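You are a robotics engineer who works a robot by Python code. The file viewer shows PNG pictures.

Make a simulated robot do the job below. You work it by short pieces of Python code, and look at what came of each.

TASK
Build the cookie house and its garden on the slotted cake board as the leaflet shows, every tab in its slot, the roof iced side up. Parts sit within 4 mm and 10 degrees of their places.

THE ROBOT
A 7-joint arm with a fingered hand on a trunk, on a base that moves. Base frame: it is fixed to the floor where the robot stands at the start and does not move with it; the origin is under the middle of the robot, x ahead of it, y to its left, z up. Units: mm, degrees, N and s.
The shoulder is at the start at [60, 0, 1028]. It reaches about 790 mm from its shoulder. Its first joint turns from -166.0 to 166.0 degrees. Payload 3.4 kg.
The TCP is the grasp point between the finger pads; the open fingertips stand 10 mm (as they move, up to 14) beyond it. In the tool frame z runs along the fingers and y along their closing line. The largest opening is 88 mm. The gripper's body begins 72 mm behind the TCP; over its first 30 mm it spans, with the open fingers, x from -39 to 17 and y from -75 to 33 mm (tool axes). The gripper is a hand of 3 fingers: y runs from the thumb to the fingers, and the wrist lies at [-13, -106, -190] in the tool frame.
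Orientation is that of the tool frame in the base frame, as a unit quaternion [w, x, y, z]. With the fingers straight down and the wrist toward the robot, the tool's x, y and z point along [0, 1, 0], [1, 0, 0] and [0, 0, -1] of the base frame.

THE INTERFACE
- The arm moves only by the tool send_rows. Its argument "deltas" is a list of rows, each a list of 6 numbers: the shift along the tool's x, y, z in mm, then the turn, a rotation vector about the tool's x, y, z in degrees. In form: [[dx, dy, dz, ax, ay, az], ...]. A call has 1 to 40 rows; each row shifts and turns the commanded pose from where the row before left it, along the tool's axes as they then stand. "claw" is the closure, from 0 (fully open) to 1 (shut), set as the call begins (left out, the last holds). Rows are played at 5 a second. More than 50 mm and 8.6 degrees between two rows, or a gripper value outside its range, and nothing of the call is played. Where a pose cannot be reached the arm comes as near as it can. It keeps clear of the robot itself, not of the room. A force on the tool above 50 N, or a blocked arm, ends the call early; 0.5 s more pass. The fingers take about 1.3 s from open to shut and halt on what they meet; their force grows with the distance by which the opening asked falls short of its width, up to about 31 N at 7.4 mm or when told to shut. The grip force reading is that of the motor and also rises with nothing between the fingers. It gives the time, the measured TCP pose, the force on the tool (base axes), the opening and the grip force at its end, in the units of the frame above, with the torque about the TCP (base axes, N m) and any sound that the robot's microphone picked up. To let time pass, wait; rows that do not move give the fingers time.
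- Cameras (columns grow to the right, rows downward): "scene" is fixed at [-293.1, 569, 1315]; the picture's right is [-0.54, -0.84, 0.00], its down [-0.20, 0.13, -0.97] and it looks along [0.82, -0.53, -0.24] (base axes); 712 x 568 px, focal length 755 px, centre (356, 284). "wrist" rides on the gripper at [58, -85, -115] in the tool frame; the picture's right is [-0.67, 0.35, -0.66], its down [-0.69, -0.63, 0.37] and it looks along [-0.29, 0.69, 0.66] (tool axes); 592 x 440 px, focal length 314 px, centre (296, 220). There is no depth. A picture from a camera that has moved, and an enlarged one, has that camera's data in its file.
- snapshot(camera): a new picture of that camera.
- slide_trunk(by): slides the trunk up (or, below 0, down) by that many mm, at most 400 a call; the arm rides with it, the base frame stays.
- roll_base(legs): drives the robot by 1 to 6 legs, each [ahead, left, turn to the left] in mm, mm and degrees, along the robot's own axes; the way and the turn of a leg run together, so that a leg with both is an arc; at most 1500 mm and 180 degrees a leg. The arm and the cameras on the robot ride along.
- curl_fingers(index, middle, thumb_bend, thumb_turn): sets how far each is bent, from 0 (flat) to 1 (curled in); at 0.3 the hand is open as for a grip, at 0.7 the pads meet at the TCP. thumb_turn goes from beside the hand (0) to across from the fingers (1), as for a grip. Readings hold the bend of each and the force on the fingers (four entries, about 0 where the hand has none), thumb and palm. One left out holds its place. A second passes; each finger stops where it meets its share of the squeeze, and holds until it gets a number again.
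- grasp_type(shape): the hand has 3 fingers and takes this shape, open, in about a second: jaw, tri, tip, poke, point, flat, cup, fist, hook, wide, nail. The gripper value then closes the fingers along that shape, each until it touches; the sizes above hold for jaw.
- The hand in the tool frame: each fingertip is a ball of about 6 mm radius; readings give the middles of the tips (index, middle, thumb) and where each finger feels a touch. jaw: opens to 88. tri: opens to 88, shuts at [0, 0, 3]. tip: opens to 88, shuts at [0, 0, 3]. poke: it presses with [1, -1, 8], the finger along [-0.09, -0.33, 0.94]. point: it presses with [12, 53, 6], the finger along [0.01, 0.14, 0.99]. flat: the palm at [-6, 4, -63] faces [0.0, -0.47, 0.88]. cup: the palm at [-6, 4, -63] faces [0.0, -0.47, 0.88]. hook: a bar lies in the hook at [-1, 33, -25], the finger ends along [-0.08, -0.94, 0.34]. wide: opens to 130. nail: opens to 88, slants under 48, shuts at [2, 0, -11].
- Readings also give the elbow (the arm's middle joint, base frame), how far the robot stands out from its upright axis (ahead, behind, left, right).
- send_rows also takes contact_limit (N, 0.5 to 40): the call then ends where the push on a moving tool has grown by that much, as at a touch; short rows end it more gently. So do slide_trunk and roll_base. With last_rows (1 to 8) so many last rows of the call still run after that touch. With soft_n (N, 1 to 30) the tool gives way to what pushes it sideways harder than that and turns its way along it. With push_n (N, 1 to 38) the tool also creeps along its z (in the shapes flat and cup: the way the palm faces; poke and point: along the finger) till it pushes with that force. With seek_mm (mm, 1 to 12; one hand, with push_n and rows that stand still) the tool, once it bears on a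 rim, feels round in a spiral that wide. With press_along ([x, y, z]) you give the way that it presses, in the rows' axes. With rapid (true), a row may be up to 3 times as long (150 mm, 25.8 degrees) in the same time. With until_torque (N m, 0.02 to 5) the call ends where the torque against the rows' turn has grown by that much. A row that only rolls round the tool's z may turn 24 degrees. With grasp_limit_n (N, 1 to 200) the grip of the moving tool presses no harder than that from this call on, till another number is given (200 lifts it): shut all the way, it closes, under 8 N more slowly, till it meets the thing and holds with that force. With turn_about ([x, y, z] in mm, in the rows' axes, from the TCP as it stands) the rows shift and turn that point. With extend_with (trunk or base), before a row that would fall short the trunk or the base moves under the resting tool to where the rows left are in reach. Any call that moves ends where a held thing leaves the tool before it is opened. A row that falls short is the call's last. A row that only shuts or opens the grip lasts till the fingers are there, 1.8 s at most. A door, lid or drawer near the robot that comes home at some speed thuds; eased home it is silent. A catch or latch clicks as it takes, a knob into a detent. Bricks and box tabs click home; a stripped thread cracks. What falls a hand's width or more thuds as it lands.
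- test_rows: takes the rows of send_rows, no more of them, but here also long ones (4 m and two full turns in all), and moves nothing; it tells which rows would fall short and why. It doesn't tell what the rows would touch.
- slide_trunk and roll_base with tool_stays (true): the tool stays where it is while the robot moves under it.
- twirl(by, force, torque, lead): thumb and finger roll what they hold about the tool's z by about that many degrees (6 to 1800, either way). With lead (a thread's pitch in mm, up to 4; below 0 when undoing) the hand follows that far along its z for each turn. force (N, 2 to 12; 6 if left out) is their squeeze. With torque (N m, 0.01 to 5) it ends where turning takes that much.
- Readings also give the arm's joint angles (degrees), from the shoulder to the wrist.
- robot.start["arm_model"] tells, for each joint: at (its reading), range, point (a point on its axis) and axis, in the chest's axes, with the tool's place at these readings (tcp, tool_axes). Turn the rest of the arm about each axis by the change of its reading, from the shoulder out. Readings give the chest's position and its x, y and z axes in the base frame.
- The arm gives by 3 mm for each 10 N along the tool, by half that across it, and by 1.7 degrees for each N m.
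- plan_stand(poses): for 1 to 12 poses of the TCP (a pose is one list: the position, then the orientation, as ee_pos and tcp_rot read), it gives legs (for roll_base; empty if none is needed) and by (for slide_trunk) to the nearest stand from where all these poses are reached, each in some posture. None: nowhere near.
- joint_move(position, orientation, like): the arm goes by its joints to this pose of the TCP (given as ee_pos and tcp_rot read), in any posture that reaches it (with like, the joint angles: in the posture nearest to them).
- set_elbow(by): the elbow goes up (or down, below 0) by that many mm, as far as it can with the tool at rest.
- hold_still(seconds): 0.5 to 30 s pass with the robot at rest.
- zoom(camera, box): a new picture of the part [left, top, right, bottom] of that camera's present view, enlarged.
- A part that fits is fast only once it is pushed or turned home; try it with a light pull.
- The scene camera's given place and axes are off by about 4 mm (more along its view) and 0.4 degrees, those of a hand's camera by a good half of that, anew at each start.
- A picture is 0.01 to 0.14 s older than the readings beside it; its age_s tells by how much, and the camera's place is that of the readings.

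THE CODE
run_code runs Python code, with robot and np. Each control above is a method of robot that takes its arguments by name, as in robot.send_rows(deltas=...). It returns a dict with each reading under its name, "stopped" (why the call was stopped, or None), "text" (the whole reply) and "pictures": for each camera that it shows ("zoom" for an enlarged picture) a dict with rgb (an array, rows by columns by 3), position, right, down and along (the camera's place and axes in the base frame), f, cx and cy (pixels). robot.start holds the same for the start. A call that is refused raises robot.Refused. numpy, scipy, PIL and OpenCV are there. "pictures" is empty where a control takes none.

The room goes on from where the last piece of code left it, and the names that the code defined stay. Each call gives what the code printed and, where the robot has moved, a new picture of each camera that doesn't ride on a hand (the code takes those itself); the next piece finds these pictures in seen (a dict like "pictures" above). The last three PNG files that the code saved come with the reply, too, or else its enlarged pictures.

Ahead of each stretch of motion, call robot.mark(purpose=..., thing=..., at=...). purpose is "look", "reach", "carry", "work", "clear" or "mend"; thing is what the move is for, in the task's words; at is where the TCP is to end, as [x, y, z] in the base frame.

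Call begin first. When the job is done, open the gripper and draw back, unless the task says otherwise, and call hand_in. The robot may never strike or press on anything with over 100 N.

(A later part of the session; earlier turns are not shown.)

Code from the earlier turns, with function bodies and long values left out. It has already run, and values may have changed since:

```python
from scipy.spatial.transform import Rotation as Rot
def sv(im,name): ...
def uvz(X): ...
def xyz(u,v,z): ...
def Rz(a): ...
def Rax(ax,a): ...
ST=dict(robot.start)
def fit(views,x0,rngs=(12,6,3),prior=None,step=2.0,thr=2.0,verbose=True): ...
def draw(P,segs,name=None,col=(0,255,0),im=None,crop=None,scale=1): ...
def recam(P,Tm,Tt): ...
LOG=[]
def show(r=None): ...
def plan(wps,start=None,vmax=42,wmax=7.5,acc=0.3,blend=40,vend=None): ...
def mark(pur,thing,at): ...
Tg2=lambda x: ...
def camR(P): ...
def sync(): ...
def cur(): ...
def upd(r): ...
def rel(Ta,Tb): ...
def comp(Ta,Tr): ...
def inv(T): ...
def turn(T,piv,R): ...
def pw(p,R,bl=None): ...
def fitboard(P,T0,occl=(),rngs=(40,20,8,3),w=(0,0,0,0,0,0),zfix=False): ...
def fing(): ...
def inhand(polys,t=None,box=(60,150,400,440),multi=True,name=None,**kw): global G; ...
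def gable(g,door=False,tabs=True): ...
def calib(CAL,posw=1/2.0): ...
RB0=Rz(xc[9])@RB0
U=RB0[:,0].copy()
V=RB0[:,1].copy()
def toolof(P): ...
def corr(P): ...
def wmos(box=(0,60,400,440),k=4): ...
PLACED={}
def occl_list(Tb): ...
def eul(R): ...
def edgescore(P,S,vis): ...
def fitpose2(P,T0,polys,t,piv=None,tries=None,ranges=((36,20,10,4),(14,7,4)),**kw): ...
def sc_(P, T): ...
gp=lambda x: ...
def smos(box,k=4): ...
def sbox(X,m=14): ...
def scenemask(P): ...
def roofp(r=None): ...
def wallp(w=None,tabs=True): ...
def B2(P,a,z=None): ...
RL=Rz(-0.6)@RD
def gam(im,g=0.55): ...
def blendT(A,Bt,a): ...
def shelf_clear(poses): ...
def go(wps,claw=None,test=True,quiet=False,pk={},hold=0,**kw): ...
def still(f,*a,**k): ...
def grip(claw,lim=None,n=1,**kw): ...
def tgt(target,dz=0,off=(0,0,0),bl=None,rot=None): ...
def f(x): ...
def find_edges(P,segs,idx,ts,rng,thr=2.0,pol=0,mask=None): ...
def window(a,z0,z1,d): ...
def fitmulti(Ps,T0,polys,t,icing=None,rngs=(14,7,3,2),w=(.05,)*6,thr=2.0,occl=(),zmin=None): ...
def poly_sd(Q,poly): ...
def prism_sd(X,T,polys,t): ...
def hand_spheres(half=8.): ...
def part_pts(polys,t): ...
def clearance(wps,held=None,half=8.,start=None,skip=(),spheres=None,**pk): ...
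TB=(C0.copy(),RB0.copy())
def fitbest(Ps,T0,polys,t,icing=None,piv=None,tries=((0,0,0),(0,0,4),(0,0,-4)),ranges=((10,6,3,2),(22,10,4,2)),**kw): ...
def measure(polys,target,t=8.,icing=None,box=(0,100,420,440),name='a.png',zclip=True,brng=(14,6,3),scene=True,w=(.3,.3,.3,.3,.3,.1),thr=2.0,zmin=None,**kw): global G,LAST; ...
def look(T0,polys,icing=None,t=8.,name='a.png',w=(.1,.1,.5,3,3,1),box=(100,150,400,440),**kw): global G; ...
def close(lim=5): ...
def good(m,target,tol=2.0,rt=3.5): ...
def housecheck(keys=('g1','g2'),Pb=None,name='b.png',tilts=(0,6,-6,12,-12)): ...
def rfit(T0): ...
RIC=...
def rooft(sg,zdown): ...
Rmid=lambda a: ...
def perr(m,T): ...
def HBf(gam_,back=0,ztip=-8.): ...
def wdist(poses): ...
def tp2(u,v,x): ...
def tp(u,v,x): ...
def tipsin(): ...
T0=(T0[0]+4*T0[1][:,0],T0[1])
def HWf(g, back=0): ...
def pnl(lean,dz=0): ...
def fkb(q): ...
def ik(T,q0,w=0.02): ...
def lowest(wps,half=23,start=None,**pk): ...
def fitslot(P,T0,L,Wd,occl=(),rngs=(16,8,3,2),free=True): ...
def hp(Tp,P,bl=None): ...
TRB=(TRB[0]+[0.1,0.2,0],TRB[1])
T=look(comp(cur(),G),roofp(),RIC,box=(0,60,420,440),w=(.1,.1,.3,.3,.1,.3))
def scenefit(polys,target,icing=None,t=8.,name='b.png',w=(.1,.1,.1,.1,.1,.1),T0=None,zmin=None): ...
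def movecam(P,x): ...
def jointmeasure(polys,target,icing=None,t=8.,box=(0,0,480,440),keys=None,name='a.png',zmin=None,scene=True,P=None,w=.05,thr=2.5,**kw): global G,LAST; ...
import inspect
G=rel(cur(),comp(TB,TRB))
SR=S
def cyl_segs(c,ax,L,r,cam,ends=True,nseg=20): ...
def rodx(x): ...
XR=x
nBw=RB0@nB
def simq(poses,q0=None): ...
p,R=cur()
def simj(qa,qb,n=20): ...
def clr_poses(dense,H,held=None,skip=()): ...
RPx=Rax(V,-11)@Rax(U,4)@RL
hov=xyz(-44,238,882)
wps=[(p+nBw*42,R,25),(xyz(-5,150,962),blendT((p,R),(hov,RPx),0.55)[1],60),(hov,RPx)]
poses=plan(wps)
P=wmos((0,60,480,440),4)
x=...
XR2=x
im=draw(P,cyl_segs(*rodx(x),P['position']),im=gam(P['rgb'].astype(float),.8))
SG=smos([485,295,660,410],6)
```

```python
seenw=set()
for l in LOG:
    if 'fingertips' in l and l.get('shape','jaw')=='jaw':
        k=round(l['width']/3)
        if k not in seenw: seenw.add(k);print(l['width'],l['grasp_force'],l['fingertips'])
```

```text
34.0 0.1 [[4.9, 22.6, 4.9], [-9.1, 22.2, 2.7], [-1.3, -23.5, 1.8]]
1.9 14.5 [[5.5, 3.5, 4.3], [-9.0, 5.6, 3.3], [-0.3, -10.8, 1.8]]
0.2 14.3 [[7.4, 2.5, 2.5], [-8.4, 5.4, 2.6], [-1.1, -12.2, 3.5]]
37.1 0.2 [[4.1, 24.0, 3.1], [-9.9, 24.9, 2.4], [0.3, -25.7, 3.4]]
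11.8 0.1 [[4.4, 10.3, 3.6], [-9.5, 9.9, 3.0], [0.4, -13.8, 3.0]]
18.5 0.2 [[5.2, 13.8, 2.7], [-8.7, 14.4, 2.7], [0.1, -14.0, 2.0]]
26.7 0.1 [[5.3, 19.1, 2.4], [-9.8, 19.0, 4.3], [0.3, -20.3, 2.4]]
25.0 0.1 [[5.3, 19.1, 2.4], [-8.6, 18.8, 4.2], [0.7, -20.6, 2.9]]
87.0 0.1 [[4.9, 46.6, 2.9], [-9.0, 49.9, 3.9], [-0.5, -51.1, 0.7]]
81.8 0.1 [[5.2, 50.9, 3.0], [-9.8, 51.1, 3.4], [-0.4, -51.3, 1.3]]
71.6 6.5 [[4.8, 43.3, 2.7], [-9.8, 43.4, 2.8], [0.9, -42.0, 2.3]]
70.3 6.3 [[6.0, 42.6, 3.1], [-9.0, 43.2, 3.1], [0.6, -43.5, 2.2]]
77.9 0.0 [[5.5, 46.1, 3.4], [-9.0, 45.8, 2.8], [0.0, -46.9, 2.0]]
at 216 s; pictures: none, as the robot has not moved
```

```python
RP=Rax(U,3)@RL
g=xyz(-41.5,240,846.5)
go([(g+[0,0,16],RP,8),(g,RP)],claw=0.62,pk=dict(vmax=5,wmax=2.5),contact_limit=2.5);fing()
P=wmos((60,150,380,440),4);sv(draw(P,cyl_segs(*rodx(XR2),P['position']),im=gam(P['rgb'].astype(float),.8))[::2,::2],'a.png')
S=smos([320,420,420,500],6);sv(S['rgb'],'b.png')
```

```text
EXTRA {'stopped in row 10': "the force on the tool changed by as much as was asked; the commanded pose now lies on the row's line, as far along as the tool got"}
   TEXT stopped in row 10: the force on the tool changed by as much as was asked; the commanded pose now lies on the row's line, as far along as the tool got
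t 218.4 stop: stopped in row 10: the force on the tool changed by as much as was asked; the commanded pose now lies on the row's line, as far along as the tool got | uvz [-39.55 239.46 847.7 ] F(uvz) [0.29 0.45 2.4 ] Tq [-0.04 -0.03  0.04] w 34.7 gf 0.0 q [ 11.  16.  20. 130.  13.  -2. -17.] {}
   rows 10 err [ 1.95 -0.54  1.2 ] [ 0.03 -0.32 -0.15] shelf 160
   tips [[4.9, 21.9, 3.0], [-9.3, 22.3, 2.7], [-1.0, -23.7, 2.2]] ff [0.1, 2.2, 0.0, 0.1, 0.0, 0.0] touch [None, [-13.0, 20.8, 10.2], None] bend [0.55, 0.55, 0.53, 1.0] w 34.7 gf 0.0
at 218 s; pictures: scene, a.png, b.png
```

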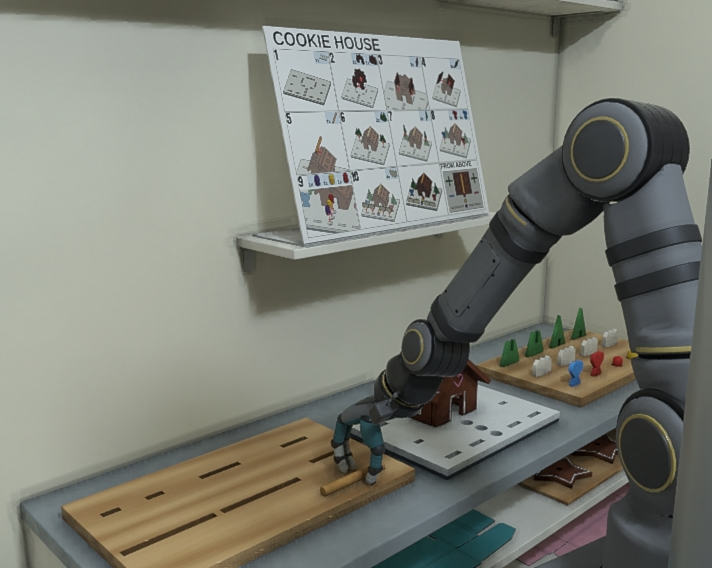

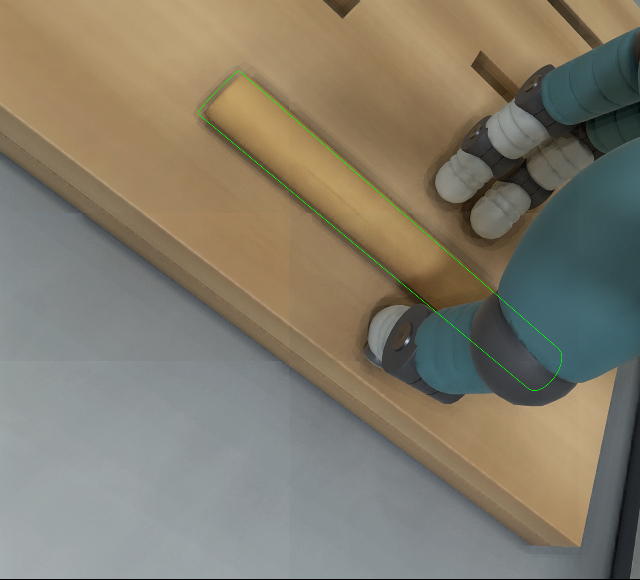

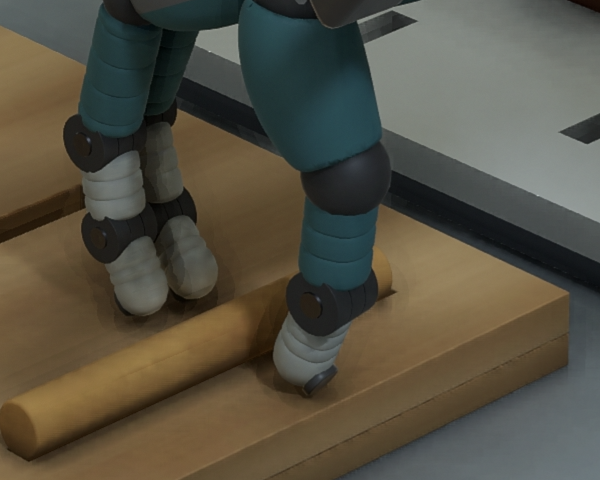

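```python
d=RP.T@(RB0@np.array([-1.3,0,0.5]))
r=upd(robot.send_rows(deltas=[[*d,0,0,0],[0]*6],claw=1.0,grasp_limit_n=5));show();fing()
for i in range(3):
    if ST['grasp_force']<3: still(robot.hold_still,seconds=0.5);fing()
P=wmos((60,150,380,440),4);sv(draw(P,cyl_segs(*rodx(XR2),P['position']),im=gam(P['rgb'].astype(float),.8))[::2,::2],'a.png')
S=smos([320,420,420,500],6);sv(S['rgb'],'b.png')
```

```text
t 219.4 stop: None | uvz [-41.42 238.52 848.6 ] F(uvz) [-1.08  0.21  0.7 ] Tq [-0.03 -0.04 -0.01] w 16.4 gf 0.0 q [ 12.  16.  21. 130.  13.  -2. -17.] {}
   tips [[4.8, 13.4, 2.9], [-9.9, 11.0, 3.0], [0.4, -15.7, 1.5]] ff [0.0, 0.9, 0.0, 0.0, 0.0, 0.0] touch [None, [-12.1, 7.8, 7.9], None] bend [0.64, 0.66, 0.61, 1.0] w 16.4 gf 0.0
   tips [[5.0, 7.1, 4.0], [-8.8, 8.3, 4.3], [0.5, -14.9, 2.6]] ff [1.8, 1.9, 0.0, 0.0, 2.3, 0.0] touch [[5.1, 3.0, 4.0], [-11.2, 3.7, 5.3], [0.0, -10.7, 3.8]] bend [0.68, 0.68, 0.63, 1.0] w 8.5 gf 5.1
at 220 s; pictures: scene, a.png, b.png
```

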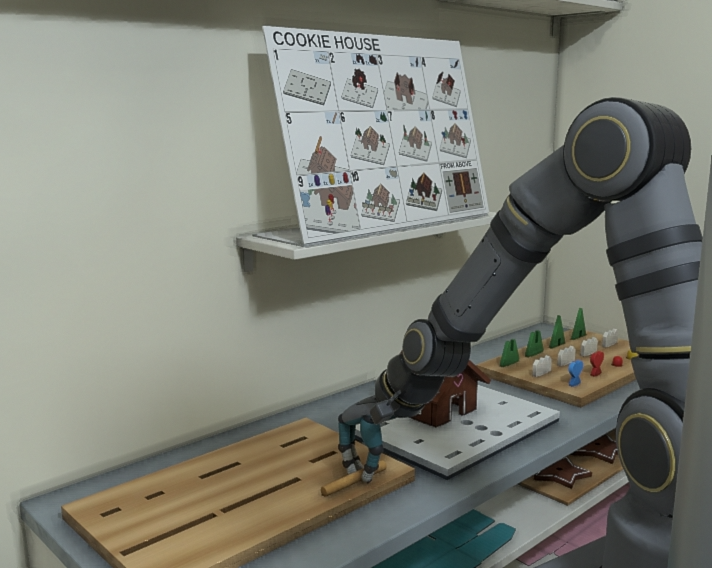

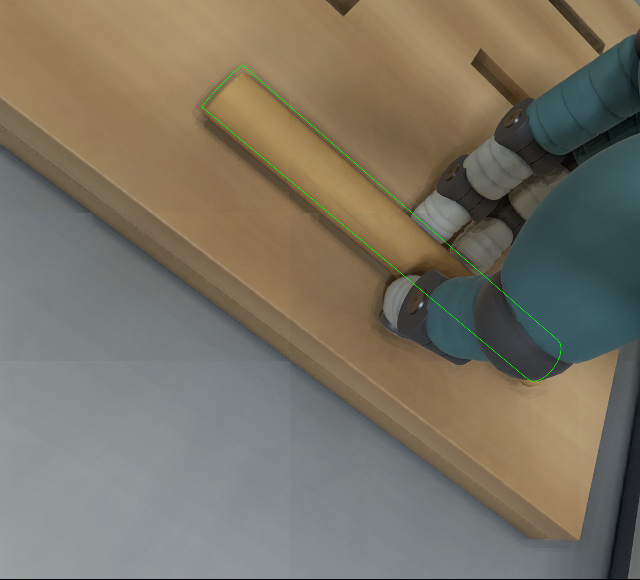

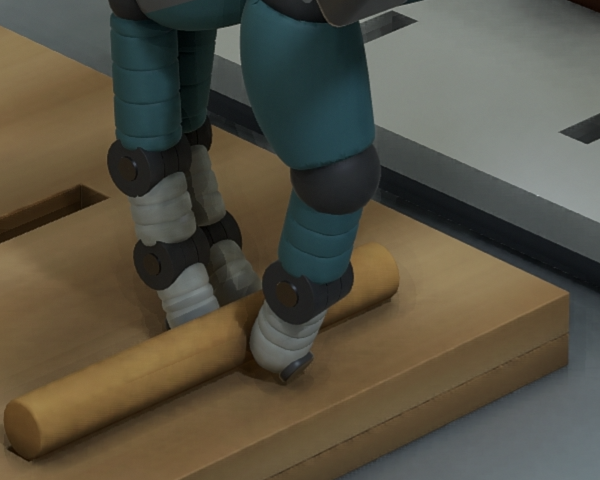

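```python
th=np.linspace(0,2*np.pi,12,endpoint=False)
RODP=[np.array([[-52,-6.45],[52,-6.45],[52,6.45],[-52,6.45]])]
print(type(roofp()),np.array(roofp()[0]).shape)
def rodT(x,T0): return T0[0]+T0[1]@x[:3],T0[1]@Rot.from_rotvec(np.radians([x[3],0,x[4]])).as_matrix()
def rodfit(Ps,T0,L=104.5,r=6.45,rngs=(14,8,4,2),w=(.2,.2,.2,.3,.3),ends=True):
    sg=lambda x,Q:cyl_segs(rodT(x,T0)[0],rodT(x,T0)[1][:,1],L,r,Q['position'],ends)
    x=fit([dict(P=Q,segs=lambda x,Q=Q:sg(x,Q),pol=0,margin=.2,mask=Q.get('mask')) for Q in Ps],np.zeros(5),rngs,step=1.0,prior=lambda x:x*np.array(w))
    rodfit.segs=[sg(x,Q) for Q in Ps];return rodT(x,T0)
T0=(xyz(-42.3,250.5,841),RB0@Rz(-0.8) if Rz(1).shape==(3,3) else None)
T=rodfit([P],T0,w=(.3,.3,3,3,.3));G=rel(toolof(P),T);print(uvz(T[0]),G)
TROD=(np.array([35.2,0.2,101.8]),Rz(-90))
p,R=cur();hv=tgt(TROD,17)
wps=[(p+[0,0,30],R,18),(xyz(-10,135,968),blendT((p,R),hv,0.55)[1],60),(hv[0]+[0,0,8]+V*25,hv[1],20),hv]
print(simq(plan(wps,vmax=36))[::3].round(0));clearance(wps,(RODP,12.9),half=11,vmax=36)
```

```text
Traceback (most recent call last):
  File "code124", line 3, in <module>
    print(type(roofp()),np.array(roofp()[0]).shape)
               ~~~~~^^
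  File "code37", line 10, in roofp
    return [rc(0,r.get('dz',0),r['L'],r['H'])]+[rc(s*r['hs']/2,0,r['hl'],r['hh'])[::-1] for s in(1,-1)]
                 ^^^^^
AttributeError: 'numpy.ndarray' object has no attribute 'get'
at 220 s; pictures: none, as the robot has not moved
```

```python
import types,builtins
def gl(code):
    import dis
    s={i.argval for i in dis.get_instructions(code) if i.opname=='LOAD_GLOBAL'}
    for c in code.co_consts:
        if isinstance(c,types.CodeType): s|=gl(c)
    return s
used=set()
for k,f in list(globals().items()):
    if isinstance(f,types.FunctionType) and f.__globals__ is globals(): used|=gl(f.__code__)
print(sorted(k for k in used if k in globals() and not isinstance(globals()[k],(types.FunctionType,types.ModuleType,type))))
_roof=PLACED['ra'][1]
def roofp(): return _roof
print(_roof[0]);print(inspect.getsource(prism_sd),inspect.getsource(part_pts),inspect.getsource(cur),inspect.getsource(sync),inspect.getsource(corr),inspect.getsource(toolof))
T0=(xyz(-42.3,250.5,841),RB0@Rz(-0.8))
def rodT(x,T0): return T0[0]+T0[1]@x[:3],T0[1]@Rot.from_rotvec(np.radians([x[3],0,x[4]])).as_matrix()
def rodfit(Ps,T0,L=104.5,r=6.45,rngs=(14,8,4,2),w=(.2,.2,.2,.3,.3),ends=True):
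    sg=lambda x,Q:cyl_segs(rodT(x,T0)[0],rodT(x,T0)[1][:,1],L,r,Q['position'],ends)
    x=fit([dict(P=Q,segs=lambda x,Q=Q:sg(x,Q),pol=0,margin=.2,mask=Q.get('mask')) for Q in Ps],np.zeros(5),rngs,step=1.0,prior=lambda x:x*np.array(w))
    rodfit.segs=[sg(x,Q) for Q in Ps];return rodT(x,T0)
T=rodfit([P],T0,w=(.3,.3,3,3,.3));G=rel(toolof(P),T);print(uvz(T[0]),G)
TROD=(np.array([35.2,0.2,101.8]),Rz(-90))
p,R=cur();hv=tgt(TROD,17)
wps=[(p+[0,0,30],R,18),(xyz(-10,135,968),blendT((p,R),hv,0.55)[1],60),(hv[0]+[0,0,8]+V*25,hv[1],20),hv]
print(simq(plan(wps,vmax=36))[::3].round(0));clearance(wps,(RODP,12.9),half=11,vmax=36)
```

```text
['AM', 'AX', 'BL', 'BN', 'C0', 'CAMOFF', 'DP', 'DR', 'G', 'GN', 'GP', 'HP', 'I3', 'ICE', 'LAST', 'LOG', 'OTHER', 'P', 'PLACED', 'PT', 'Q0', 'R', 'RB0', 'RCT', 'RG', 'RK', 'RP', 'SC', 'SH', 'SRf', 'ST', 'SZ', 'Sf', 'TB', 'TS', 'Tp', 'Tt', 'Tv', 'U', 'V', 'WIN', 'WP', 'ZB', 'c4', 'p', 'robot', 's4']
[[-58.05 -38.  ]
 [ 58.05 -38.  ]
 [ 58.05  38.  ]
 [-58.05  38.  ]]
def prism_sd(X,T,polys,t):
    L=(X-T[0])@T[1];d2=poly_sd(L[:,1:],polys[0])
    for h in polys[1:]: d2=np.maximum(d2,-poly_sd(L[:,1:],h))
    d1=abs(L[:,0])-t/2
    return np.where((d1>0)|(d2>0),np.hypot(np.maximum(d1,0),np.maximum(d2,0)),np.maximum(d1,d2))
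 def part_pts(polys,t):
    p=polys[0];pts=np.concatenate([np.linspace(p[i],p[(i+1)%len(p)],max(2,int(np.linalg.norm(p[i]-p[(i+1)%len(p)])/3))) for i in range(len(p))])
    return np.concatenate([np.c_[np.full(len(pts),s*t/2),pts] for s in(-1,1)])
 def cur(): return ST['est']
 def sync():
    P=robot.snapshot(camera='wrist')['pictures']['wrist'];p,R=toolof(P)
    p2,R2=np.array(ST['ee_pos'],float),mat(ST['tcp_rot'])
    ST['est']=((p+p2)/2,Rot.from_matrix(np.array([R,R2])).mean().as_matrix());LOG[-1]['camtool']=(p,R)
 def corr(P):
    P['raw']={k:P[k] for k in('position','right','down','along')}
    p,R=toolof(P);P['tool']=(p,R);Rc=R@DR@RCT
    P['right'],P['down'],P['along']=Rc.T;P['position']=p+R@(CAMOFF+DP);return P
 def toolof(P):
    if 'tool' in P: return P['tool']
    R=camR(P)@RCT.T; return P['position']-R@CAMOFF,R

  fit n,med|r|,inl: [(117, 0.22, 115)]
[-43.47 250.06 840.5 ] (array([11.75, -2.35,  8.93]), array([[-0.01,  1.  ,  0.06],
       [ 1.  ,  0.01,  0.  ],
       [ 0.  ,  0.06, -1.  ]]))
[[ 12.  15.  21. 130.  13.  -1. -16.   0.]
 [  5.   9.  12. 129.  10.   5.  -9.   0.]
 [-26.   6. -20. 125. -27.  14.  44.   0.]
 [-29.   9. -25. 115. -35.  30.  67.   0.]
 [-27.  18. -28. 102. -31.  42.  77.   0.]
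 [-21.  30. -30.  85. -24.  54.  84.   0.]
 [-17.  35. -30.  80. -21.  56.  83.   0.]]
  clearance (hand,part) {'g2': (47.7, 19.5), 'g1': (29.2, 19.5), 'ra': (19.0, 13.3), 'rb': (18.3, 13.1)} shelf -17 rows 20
at 220 s; pictures: none, as the robot has not moved
```

```python
G=(G[0]+[0,0,-1.5],G[1])
for pit in(8,12,16):
    hv=tgt(TROD,14,rot=Rax(np.array([1.,0,0]),-pit));se=tgt(TROD,0,rot=Rax(np.array([1.,0,0]),-pit))
    print(pit,(RB0.T@hv[1][:,2]).round(2),shelf_clear([hv]),shelf_clear([se]))
ROT=Rax(np.array([1.,0,0]),-14);hv=tgt(TROD,14,rot=ROT)
wps=[(p+[0,0,30],R,18),(xyz(-25,135,950),blendT((p,R),hv,0.6)[1],60),(hv[0]+[0,0,3]+V*35-U*10,hv[1],20),hv]
print(simq(plan(wps,vmax=36))[::3].round(0));clearance(wps,(RODP,12.9),half=11,vmax=36)
```

```text
8 [ 0.06 -0.14 -0.99] 6.541270725380258 20.522382016087192
12 [ 0.06 -0.21 -0.98] 13.795844517899958 24.95228071294244
16 [ 0.06 -0.28 -0.96] 21.56234697293327 25.026308782588515
[[ 12.  15.  21. 130.  13.  -1. -17.   0.]
 [  6.   9.  14. 130.  11.   4. -11.   0.]
 [-69.  12. -62. 129. -18.   7.  38.   0.]
 [-82.  25. -79. 124. -12.  17.  54.   0.]
 [-74.  37. -78. 114.  -6.  28.  65.   0.]
 [-57.  50. -73.  97.  -0.  43.  74.   0.]
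 [-49.  54. -71.  89.   2.  48.  76.   0.]]
  clearance (hand,part) {'g2': (46.6, 14.8), 'g1': (25.0, 14.8), 'ra': (17.1, 12.1), 'rb': (11.8, 8.8)} shelf 17 rows 21
at 220 s; pictures: none, as the robot has not moved
```

```python
mark('carry','ridge rod',tgt(TROD,0,rot=ROT)[0])
go(wps,pk=dict(vmax=36));fing()
P=wmos((0,60,480,440),4);T0=comp(toolof(P),G)
im=draw(P,cyl_segs(T0[0],T0[1][:,1],104.5,6.45,P['position']),im=gam(P['rgb'].astype(float),.8));sv(im[::2,::2],'a.png')
S=smos([375,305,505,440],6);sv(draw(S,cyl_segs(T0[0],T0[1][:,1],104.5,6.45,S['position'])),'b.png')
```

```text
t 224.9 stop: None | uvz [ 23.78   0.22 958.93] F(uvz) [-0.86  0.78 -0.2 ] Tq [ 0.01 -0.01 -0.03] w 7.2 gf 5.0 q [-42.  49. -62.  86.  -8.  47.  81.] {}
   rows 21 err [0.73 0.8  0.08] [ 0.05 -0.06  0.36] shelf 17
   tips [[5.5, 8.2, 2.8], [-8.1, 7.6, 2.6], [0.2, -13.3, 3.0]] ff [2.4, 2.3, 0.0, 0.0, 4.7, 0.0] touch [[6.5, 4.3, 3.6], [-9.3, 2.3, 4.3], [-0.4, -8.8, 2.4]] bend [0.68, 0.68, 0.64, 1.0] w 7.2 gf 5.0
at 225 s; pictures: scene, a.png, b.png
```

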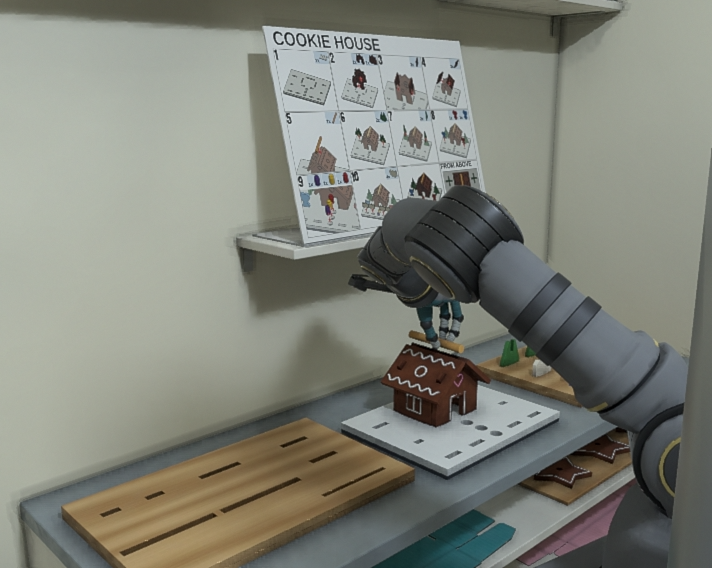

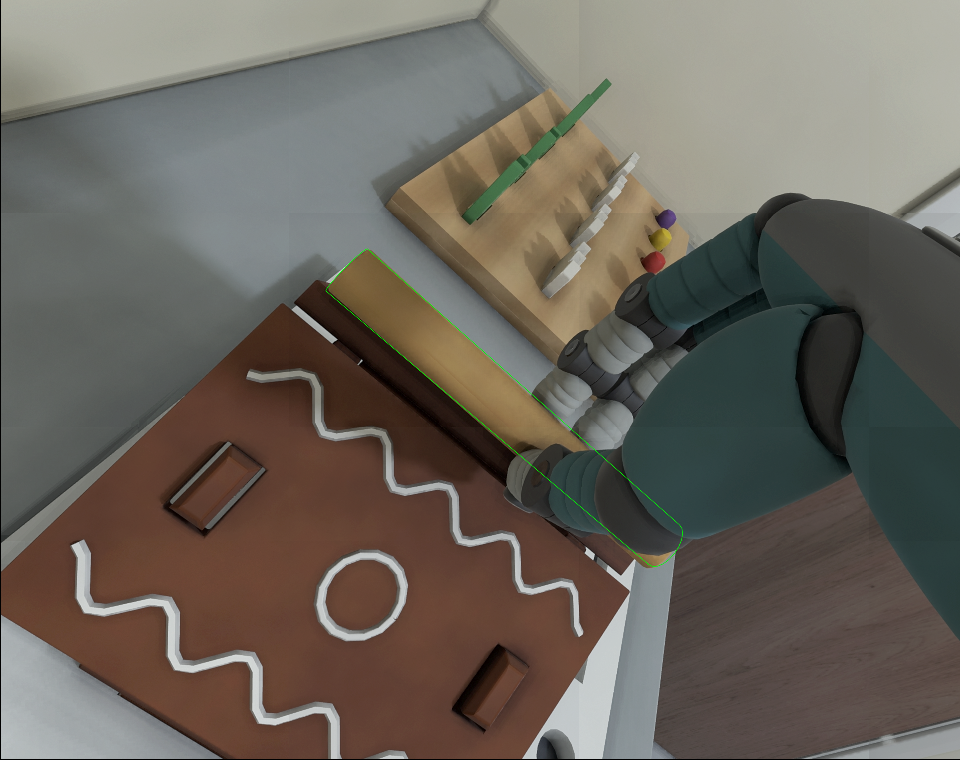

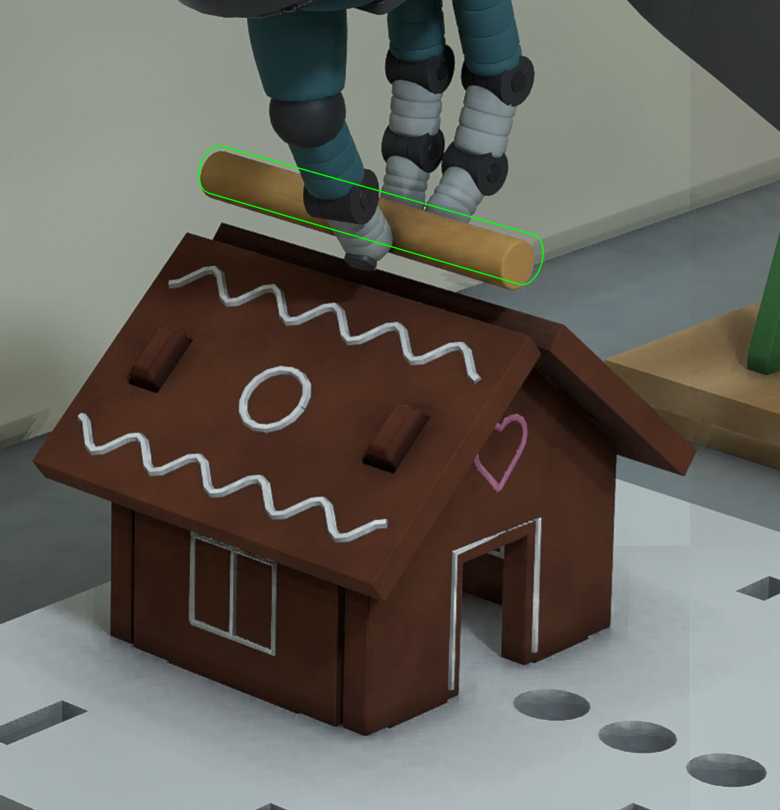

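```python
TBw=comp(TB,TRB)
Tf=fitbest([P],TBw,roofp(),8.,RIC,tries=((0,0,0),),ranges=((14,8,4,2),),w=(.1,.1,.1,.3,.3,.3),occl=[(T0,RODP,12.9)])
print('roof seen-true',RB0.T@(Tf[0]-TBw[0]),eul(RB0.T@Tf[1]@TBw[1].T@RB0))
Pb=recam(P,Tf,TBw);PH=P
def rodfitL(Ps,T0,L=103.,r=6.45,rngs=(14,8,4,2),w=(.2,.2,.2,.3,.3,.2),ends=True):
    sg=lambda x,Q:cyl_segs(rodT(x,T0)[0],rodT(x,T0)[1][:,1],L+x[5],r,Q['position'],ends)
    x=fit([dict(P=Q,segs=lambda x,Q=Q:sg(x,Q),pol=0,margin=.2,mask=Q.get('mask')) for Q in Ps],np.zeros(6),rngs,step=1.0,prior=lambda x:x*np.array(w))
    rodfit.segs=[sg(x,Q) for Q in Ps];print('L',L+x[5]);return rodT(x,T0)
S['mask']=scenemask(S)
T=rodfitL([Pb,S],T0);Tr=rel(TB,T);print(Tr[0]-TROD[0],Tr[1][:,1])
Tv=comp(TBw,rel(Tf,toolof(P)));print('true-cmd',RB0.T@(Tv[0]-ST['prior'][0]),'G',rel(Tv,T)[0],G[0])
sv(draw(Pb,rodfit.segs[0],im=gam(P['rgb'].astype(float),.8))[400:1250,500:1450],'a.png');draw(S,rodfit.segs[1],'b.png');
```

```text
score 298 sd [0.01 0.02 0.03 0.1  0.07 0.04]
roof seen-true [-0.05 -0.93  0.93] [ 1.11 -0.26  0.24]
  fit n,med|r|,inl: [(115, 0.15, 112), (111, 0.08, 107)]
L 104.25293183930346
[ 0.17  2.66 13.71] [ 1.   -0.02  0.  ]
true-cmd [0.11 2.55 0.24] G [11.81 -2.68  7.84] [11.75 -2.35  7.43]
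at 225 s; pictures: a.png, b.png
```

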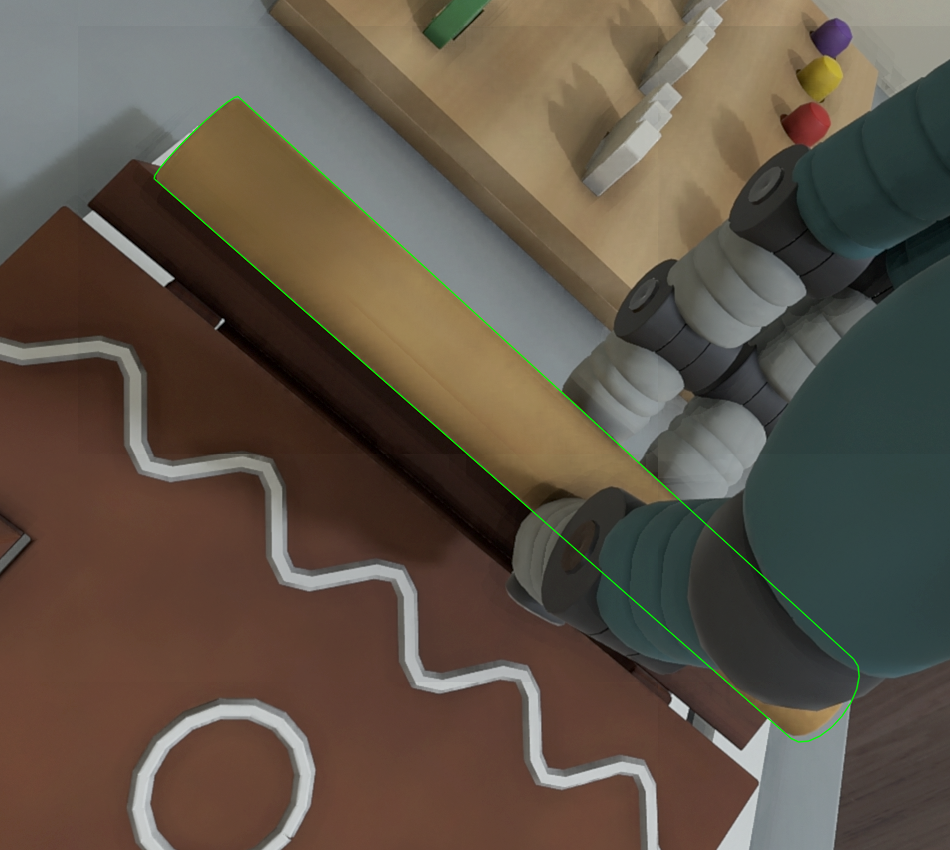

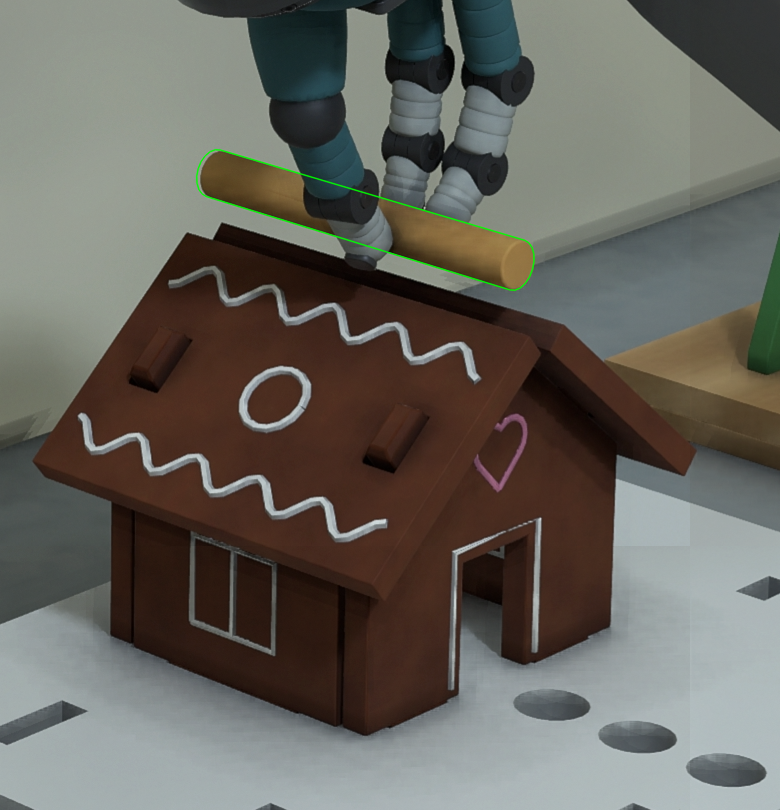

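```python
G=rel(Tv,T);ST['est']=blendT(ST['prior'],Tv,0.8)
TRODr=(TROD[0],TROD[1])
now=rel(TB,comp(cur(),G));print(now[0]-TROD[0])
# keep the rod's roll free: tilt 14 -> 10 degrees
a=tgt(TROD,6,rot=Rax(np.array([1.,0,0]),-11),bl=3);b=tgt(TROD,-1.0,rot=Rax(np.array([1.,0,0]),-10))
print(eul(a[1]@cur()[1].T),shelf_clear([a[:2],b]))
go([a,b],pk=dict(vmax=2.5,wmax=1.5),contact_limit=2.0);fing()
P=wmos((0,60,480,440),4);T0=comp(toolof(P),G)
Tf=fitbest([P],TBw,roofp(),8.,RIC,tries=((0,0,0),),ranges=((14,8,4,2),),w=(.1,.1,.1,.3,.3,.3),occl=[(T0,RODP,12.9)]);Pb=recam(P,Tf,TBw)
S=smos([375,305,505,440],6);S['mask']=scenemask(S)
T=rodfit([Pb,S],T0,L=104.2);Tr=rel(TB,T);print(Tr[0]-TROD[0],Tr[1][:,1])
sv(draw(Pb,rodfit.segs[0],im=gam(P['rgb'].astype(float),.8))[400:1250,500:1450],'a.png');draw(S,rodfit.segs[1],'b.png');
```

```text
[ 0.15  2.18 13.67]
[2.57 0.55 1.22] 21.748785458714764
   EXTRA {'stopped in row 8': "the force on the tool changed by as much as was asked; the commanded pose now lies on the row's line, as far along as the tool got"}
   TEXT stopped in row 8: the force on the tool changed by as much as was asked; the commanded pose now lies on the row's line, as far along as the tool got
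t 227.3 stop: stopped in row 8: the force on the tool changed by as much as was asked; the commanded pose now lies on the row's line, as far along as the tool got | uvz [ 22.76  -2.4  945.09] F(uvz) [ 0.39 -0.59  0.9 ] Tq [0.02 0.02 0.05] w 7.3 gf 5.0 q [-39.  48. -59.  86.  -7.  45.  79.] {}
   rows 8 err [-0.25 -0.94  0.8 ] [ 0.44 -0.17  0.  ] shelf 19
   tips [[5.5, 8.2, 2.8], [-9.3, 8.3, 4.0], [0.9, -13.0, 2.0]] ff [2.8, 2.8, 0.0, 0.0, 5.4, 0.1] touch [[6.2, 4.2, 4.3], [-8.4, 4.0, 4.1], [-1.7, -9.4, 4.0]] bend [0.68, 0.68, 0.64, 1.0] w 7.3 gf 5.0
  score 306 sd [0.01 0.02 0.03 0.07 0.06 0.03]
  fit n,med|r|,inl: [(87, 0.2, 81), (62, 0.45, 38)]
[ 0.11 -0.99  0.01] [ 1.   -0.01 -0.02]
at 227 s; pictures: scene, a.png, b.png
```

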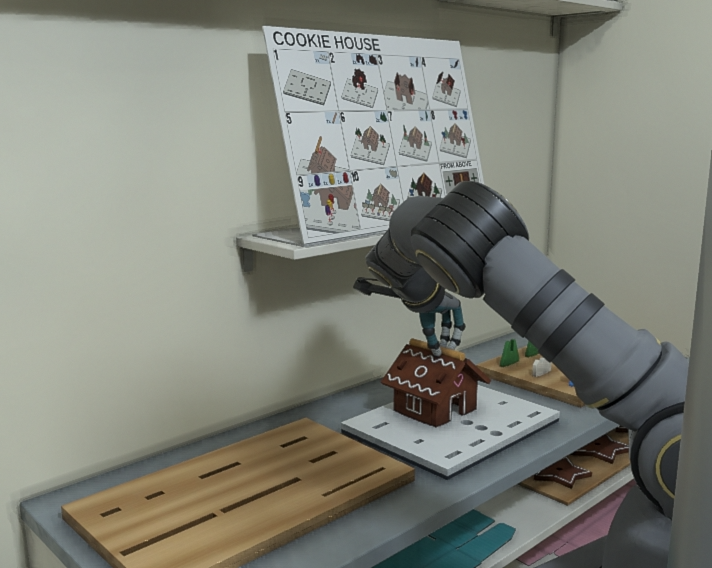

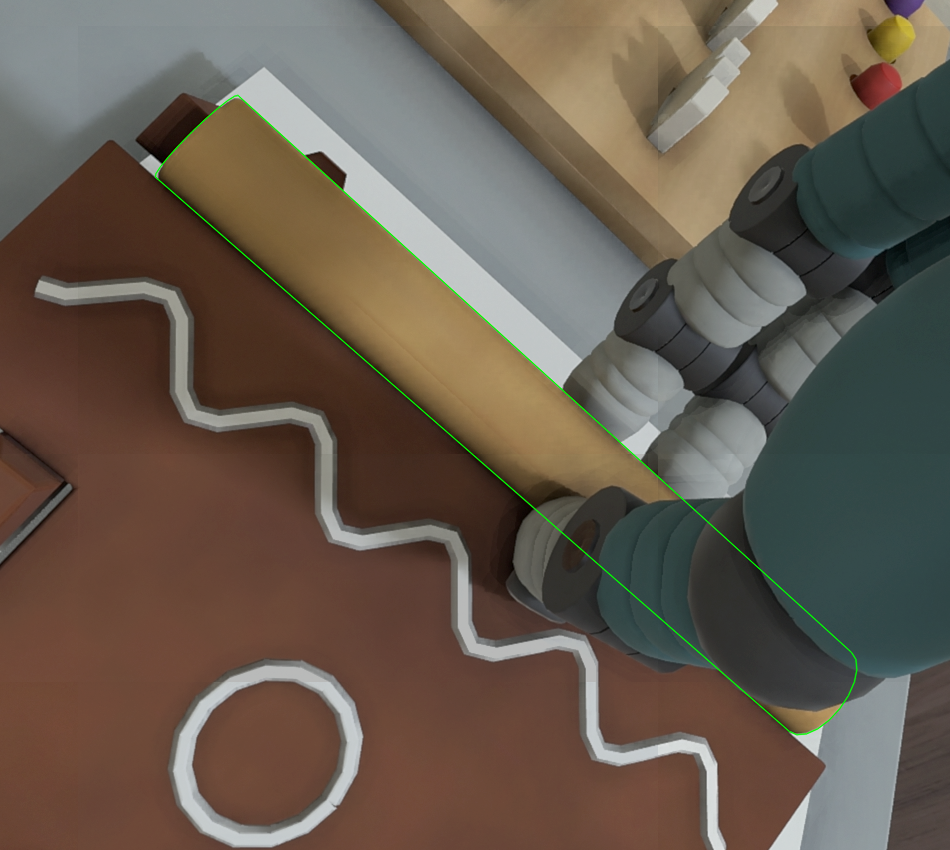

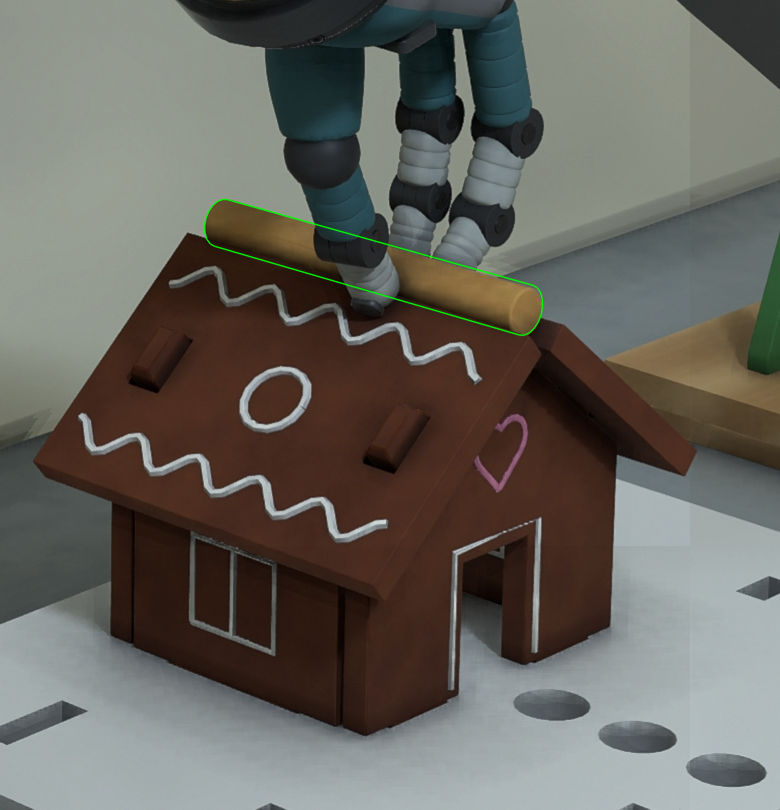

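```python
p,R=cur();mark('clear','ridge rod',xyz(20,125,975))
grip(0.65)
S=smos([375,305,505,440],6);S['mask']=scenemask(S);P=wmos((0,0,592,440),3)
Tf=fitbest([P],TBw,roofp(),8.,RIC,tries=((0,0,0),),ranges=((14,8,4,2),),w=(.1,.1,.1,.3,.3,.3),occl=[(T,RODP,12.9)]);Pb=recam(P,Tf,TBw)
T=rodfit([Pb,S],T,L=104.2,rngs=(8,4,2));Tr=rel(TB,T);print(Tr[0]-TROD[0],Tr[1][:,1]);draw(S,rodfit.segs[1],'b.png')
PLACED['rod']=(Tr,RODP,12.9);PW1=Pb
sv(P['rgb'],'a.png')
print({k:ST[k] for k in('stands out','robot x, y, heading','chest position','trunk travel left (down, up)')},robot.start['stands out'] if 'stands out' in robot.start else '')
print(min(l['stands out'][0] for l in LOG if 'stands out' in l),[min(l['stands out'][i] for l in LOG if 'stands out' in l) for i in range(4)])
```

```text
t 228.7 stop: None | uvz [ 22.81  -2.4  945.06] F(uvz) [ 0.41 -1.    0.1 ] Tq [ 0.01 -0.05 -0.01] w 29.7 gf 0.0 q [-39.  48. -59.  86.  -7.  45.  79.] {}
   tips [[4.3, 21.0, 3.7], [-9.0, 22.6, 3.8], [0.1, -22.0, 3.1]] ff [0.1, 0.0, 0.1, 0.0, 0.0, 0.0] touch None bend [0.56, 0.56, 0.56, 1.0] w 29.7 gf 0.0
  score 292 sd [0.02 0.02 0.04 0.09 0.1  0.05]
  fit n,med|r|,inl: [(132, 0.26, 129), (69, 0.25, 63)]
[-0.32  0.6   1.5 ] [ 1.   -0.03 -0.02]
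{'stands out': [612.0, 245.0, 240.0, 237.0], 'robot x, y, heading': [3.0, -1.3, 0.2], 'chest position': [-0.4, 0.4, 1028.4], 'trunk travel left (down, up)': [-501.0, 89.0]} [304.0, 245.0, 239.0, 355.0]
469.0 [469.0, 245.0, 239.0, 236.0]
at 229 s; pictures: scene, b.png, a.png
```

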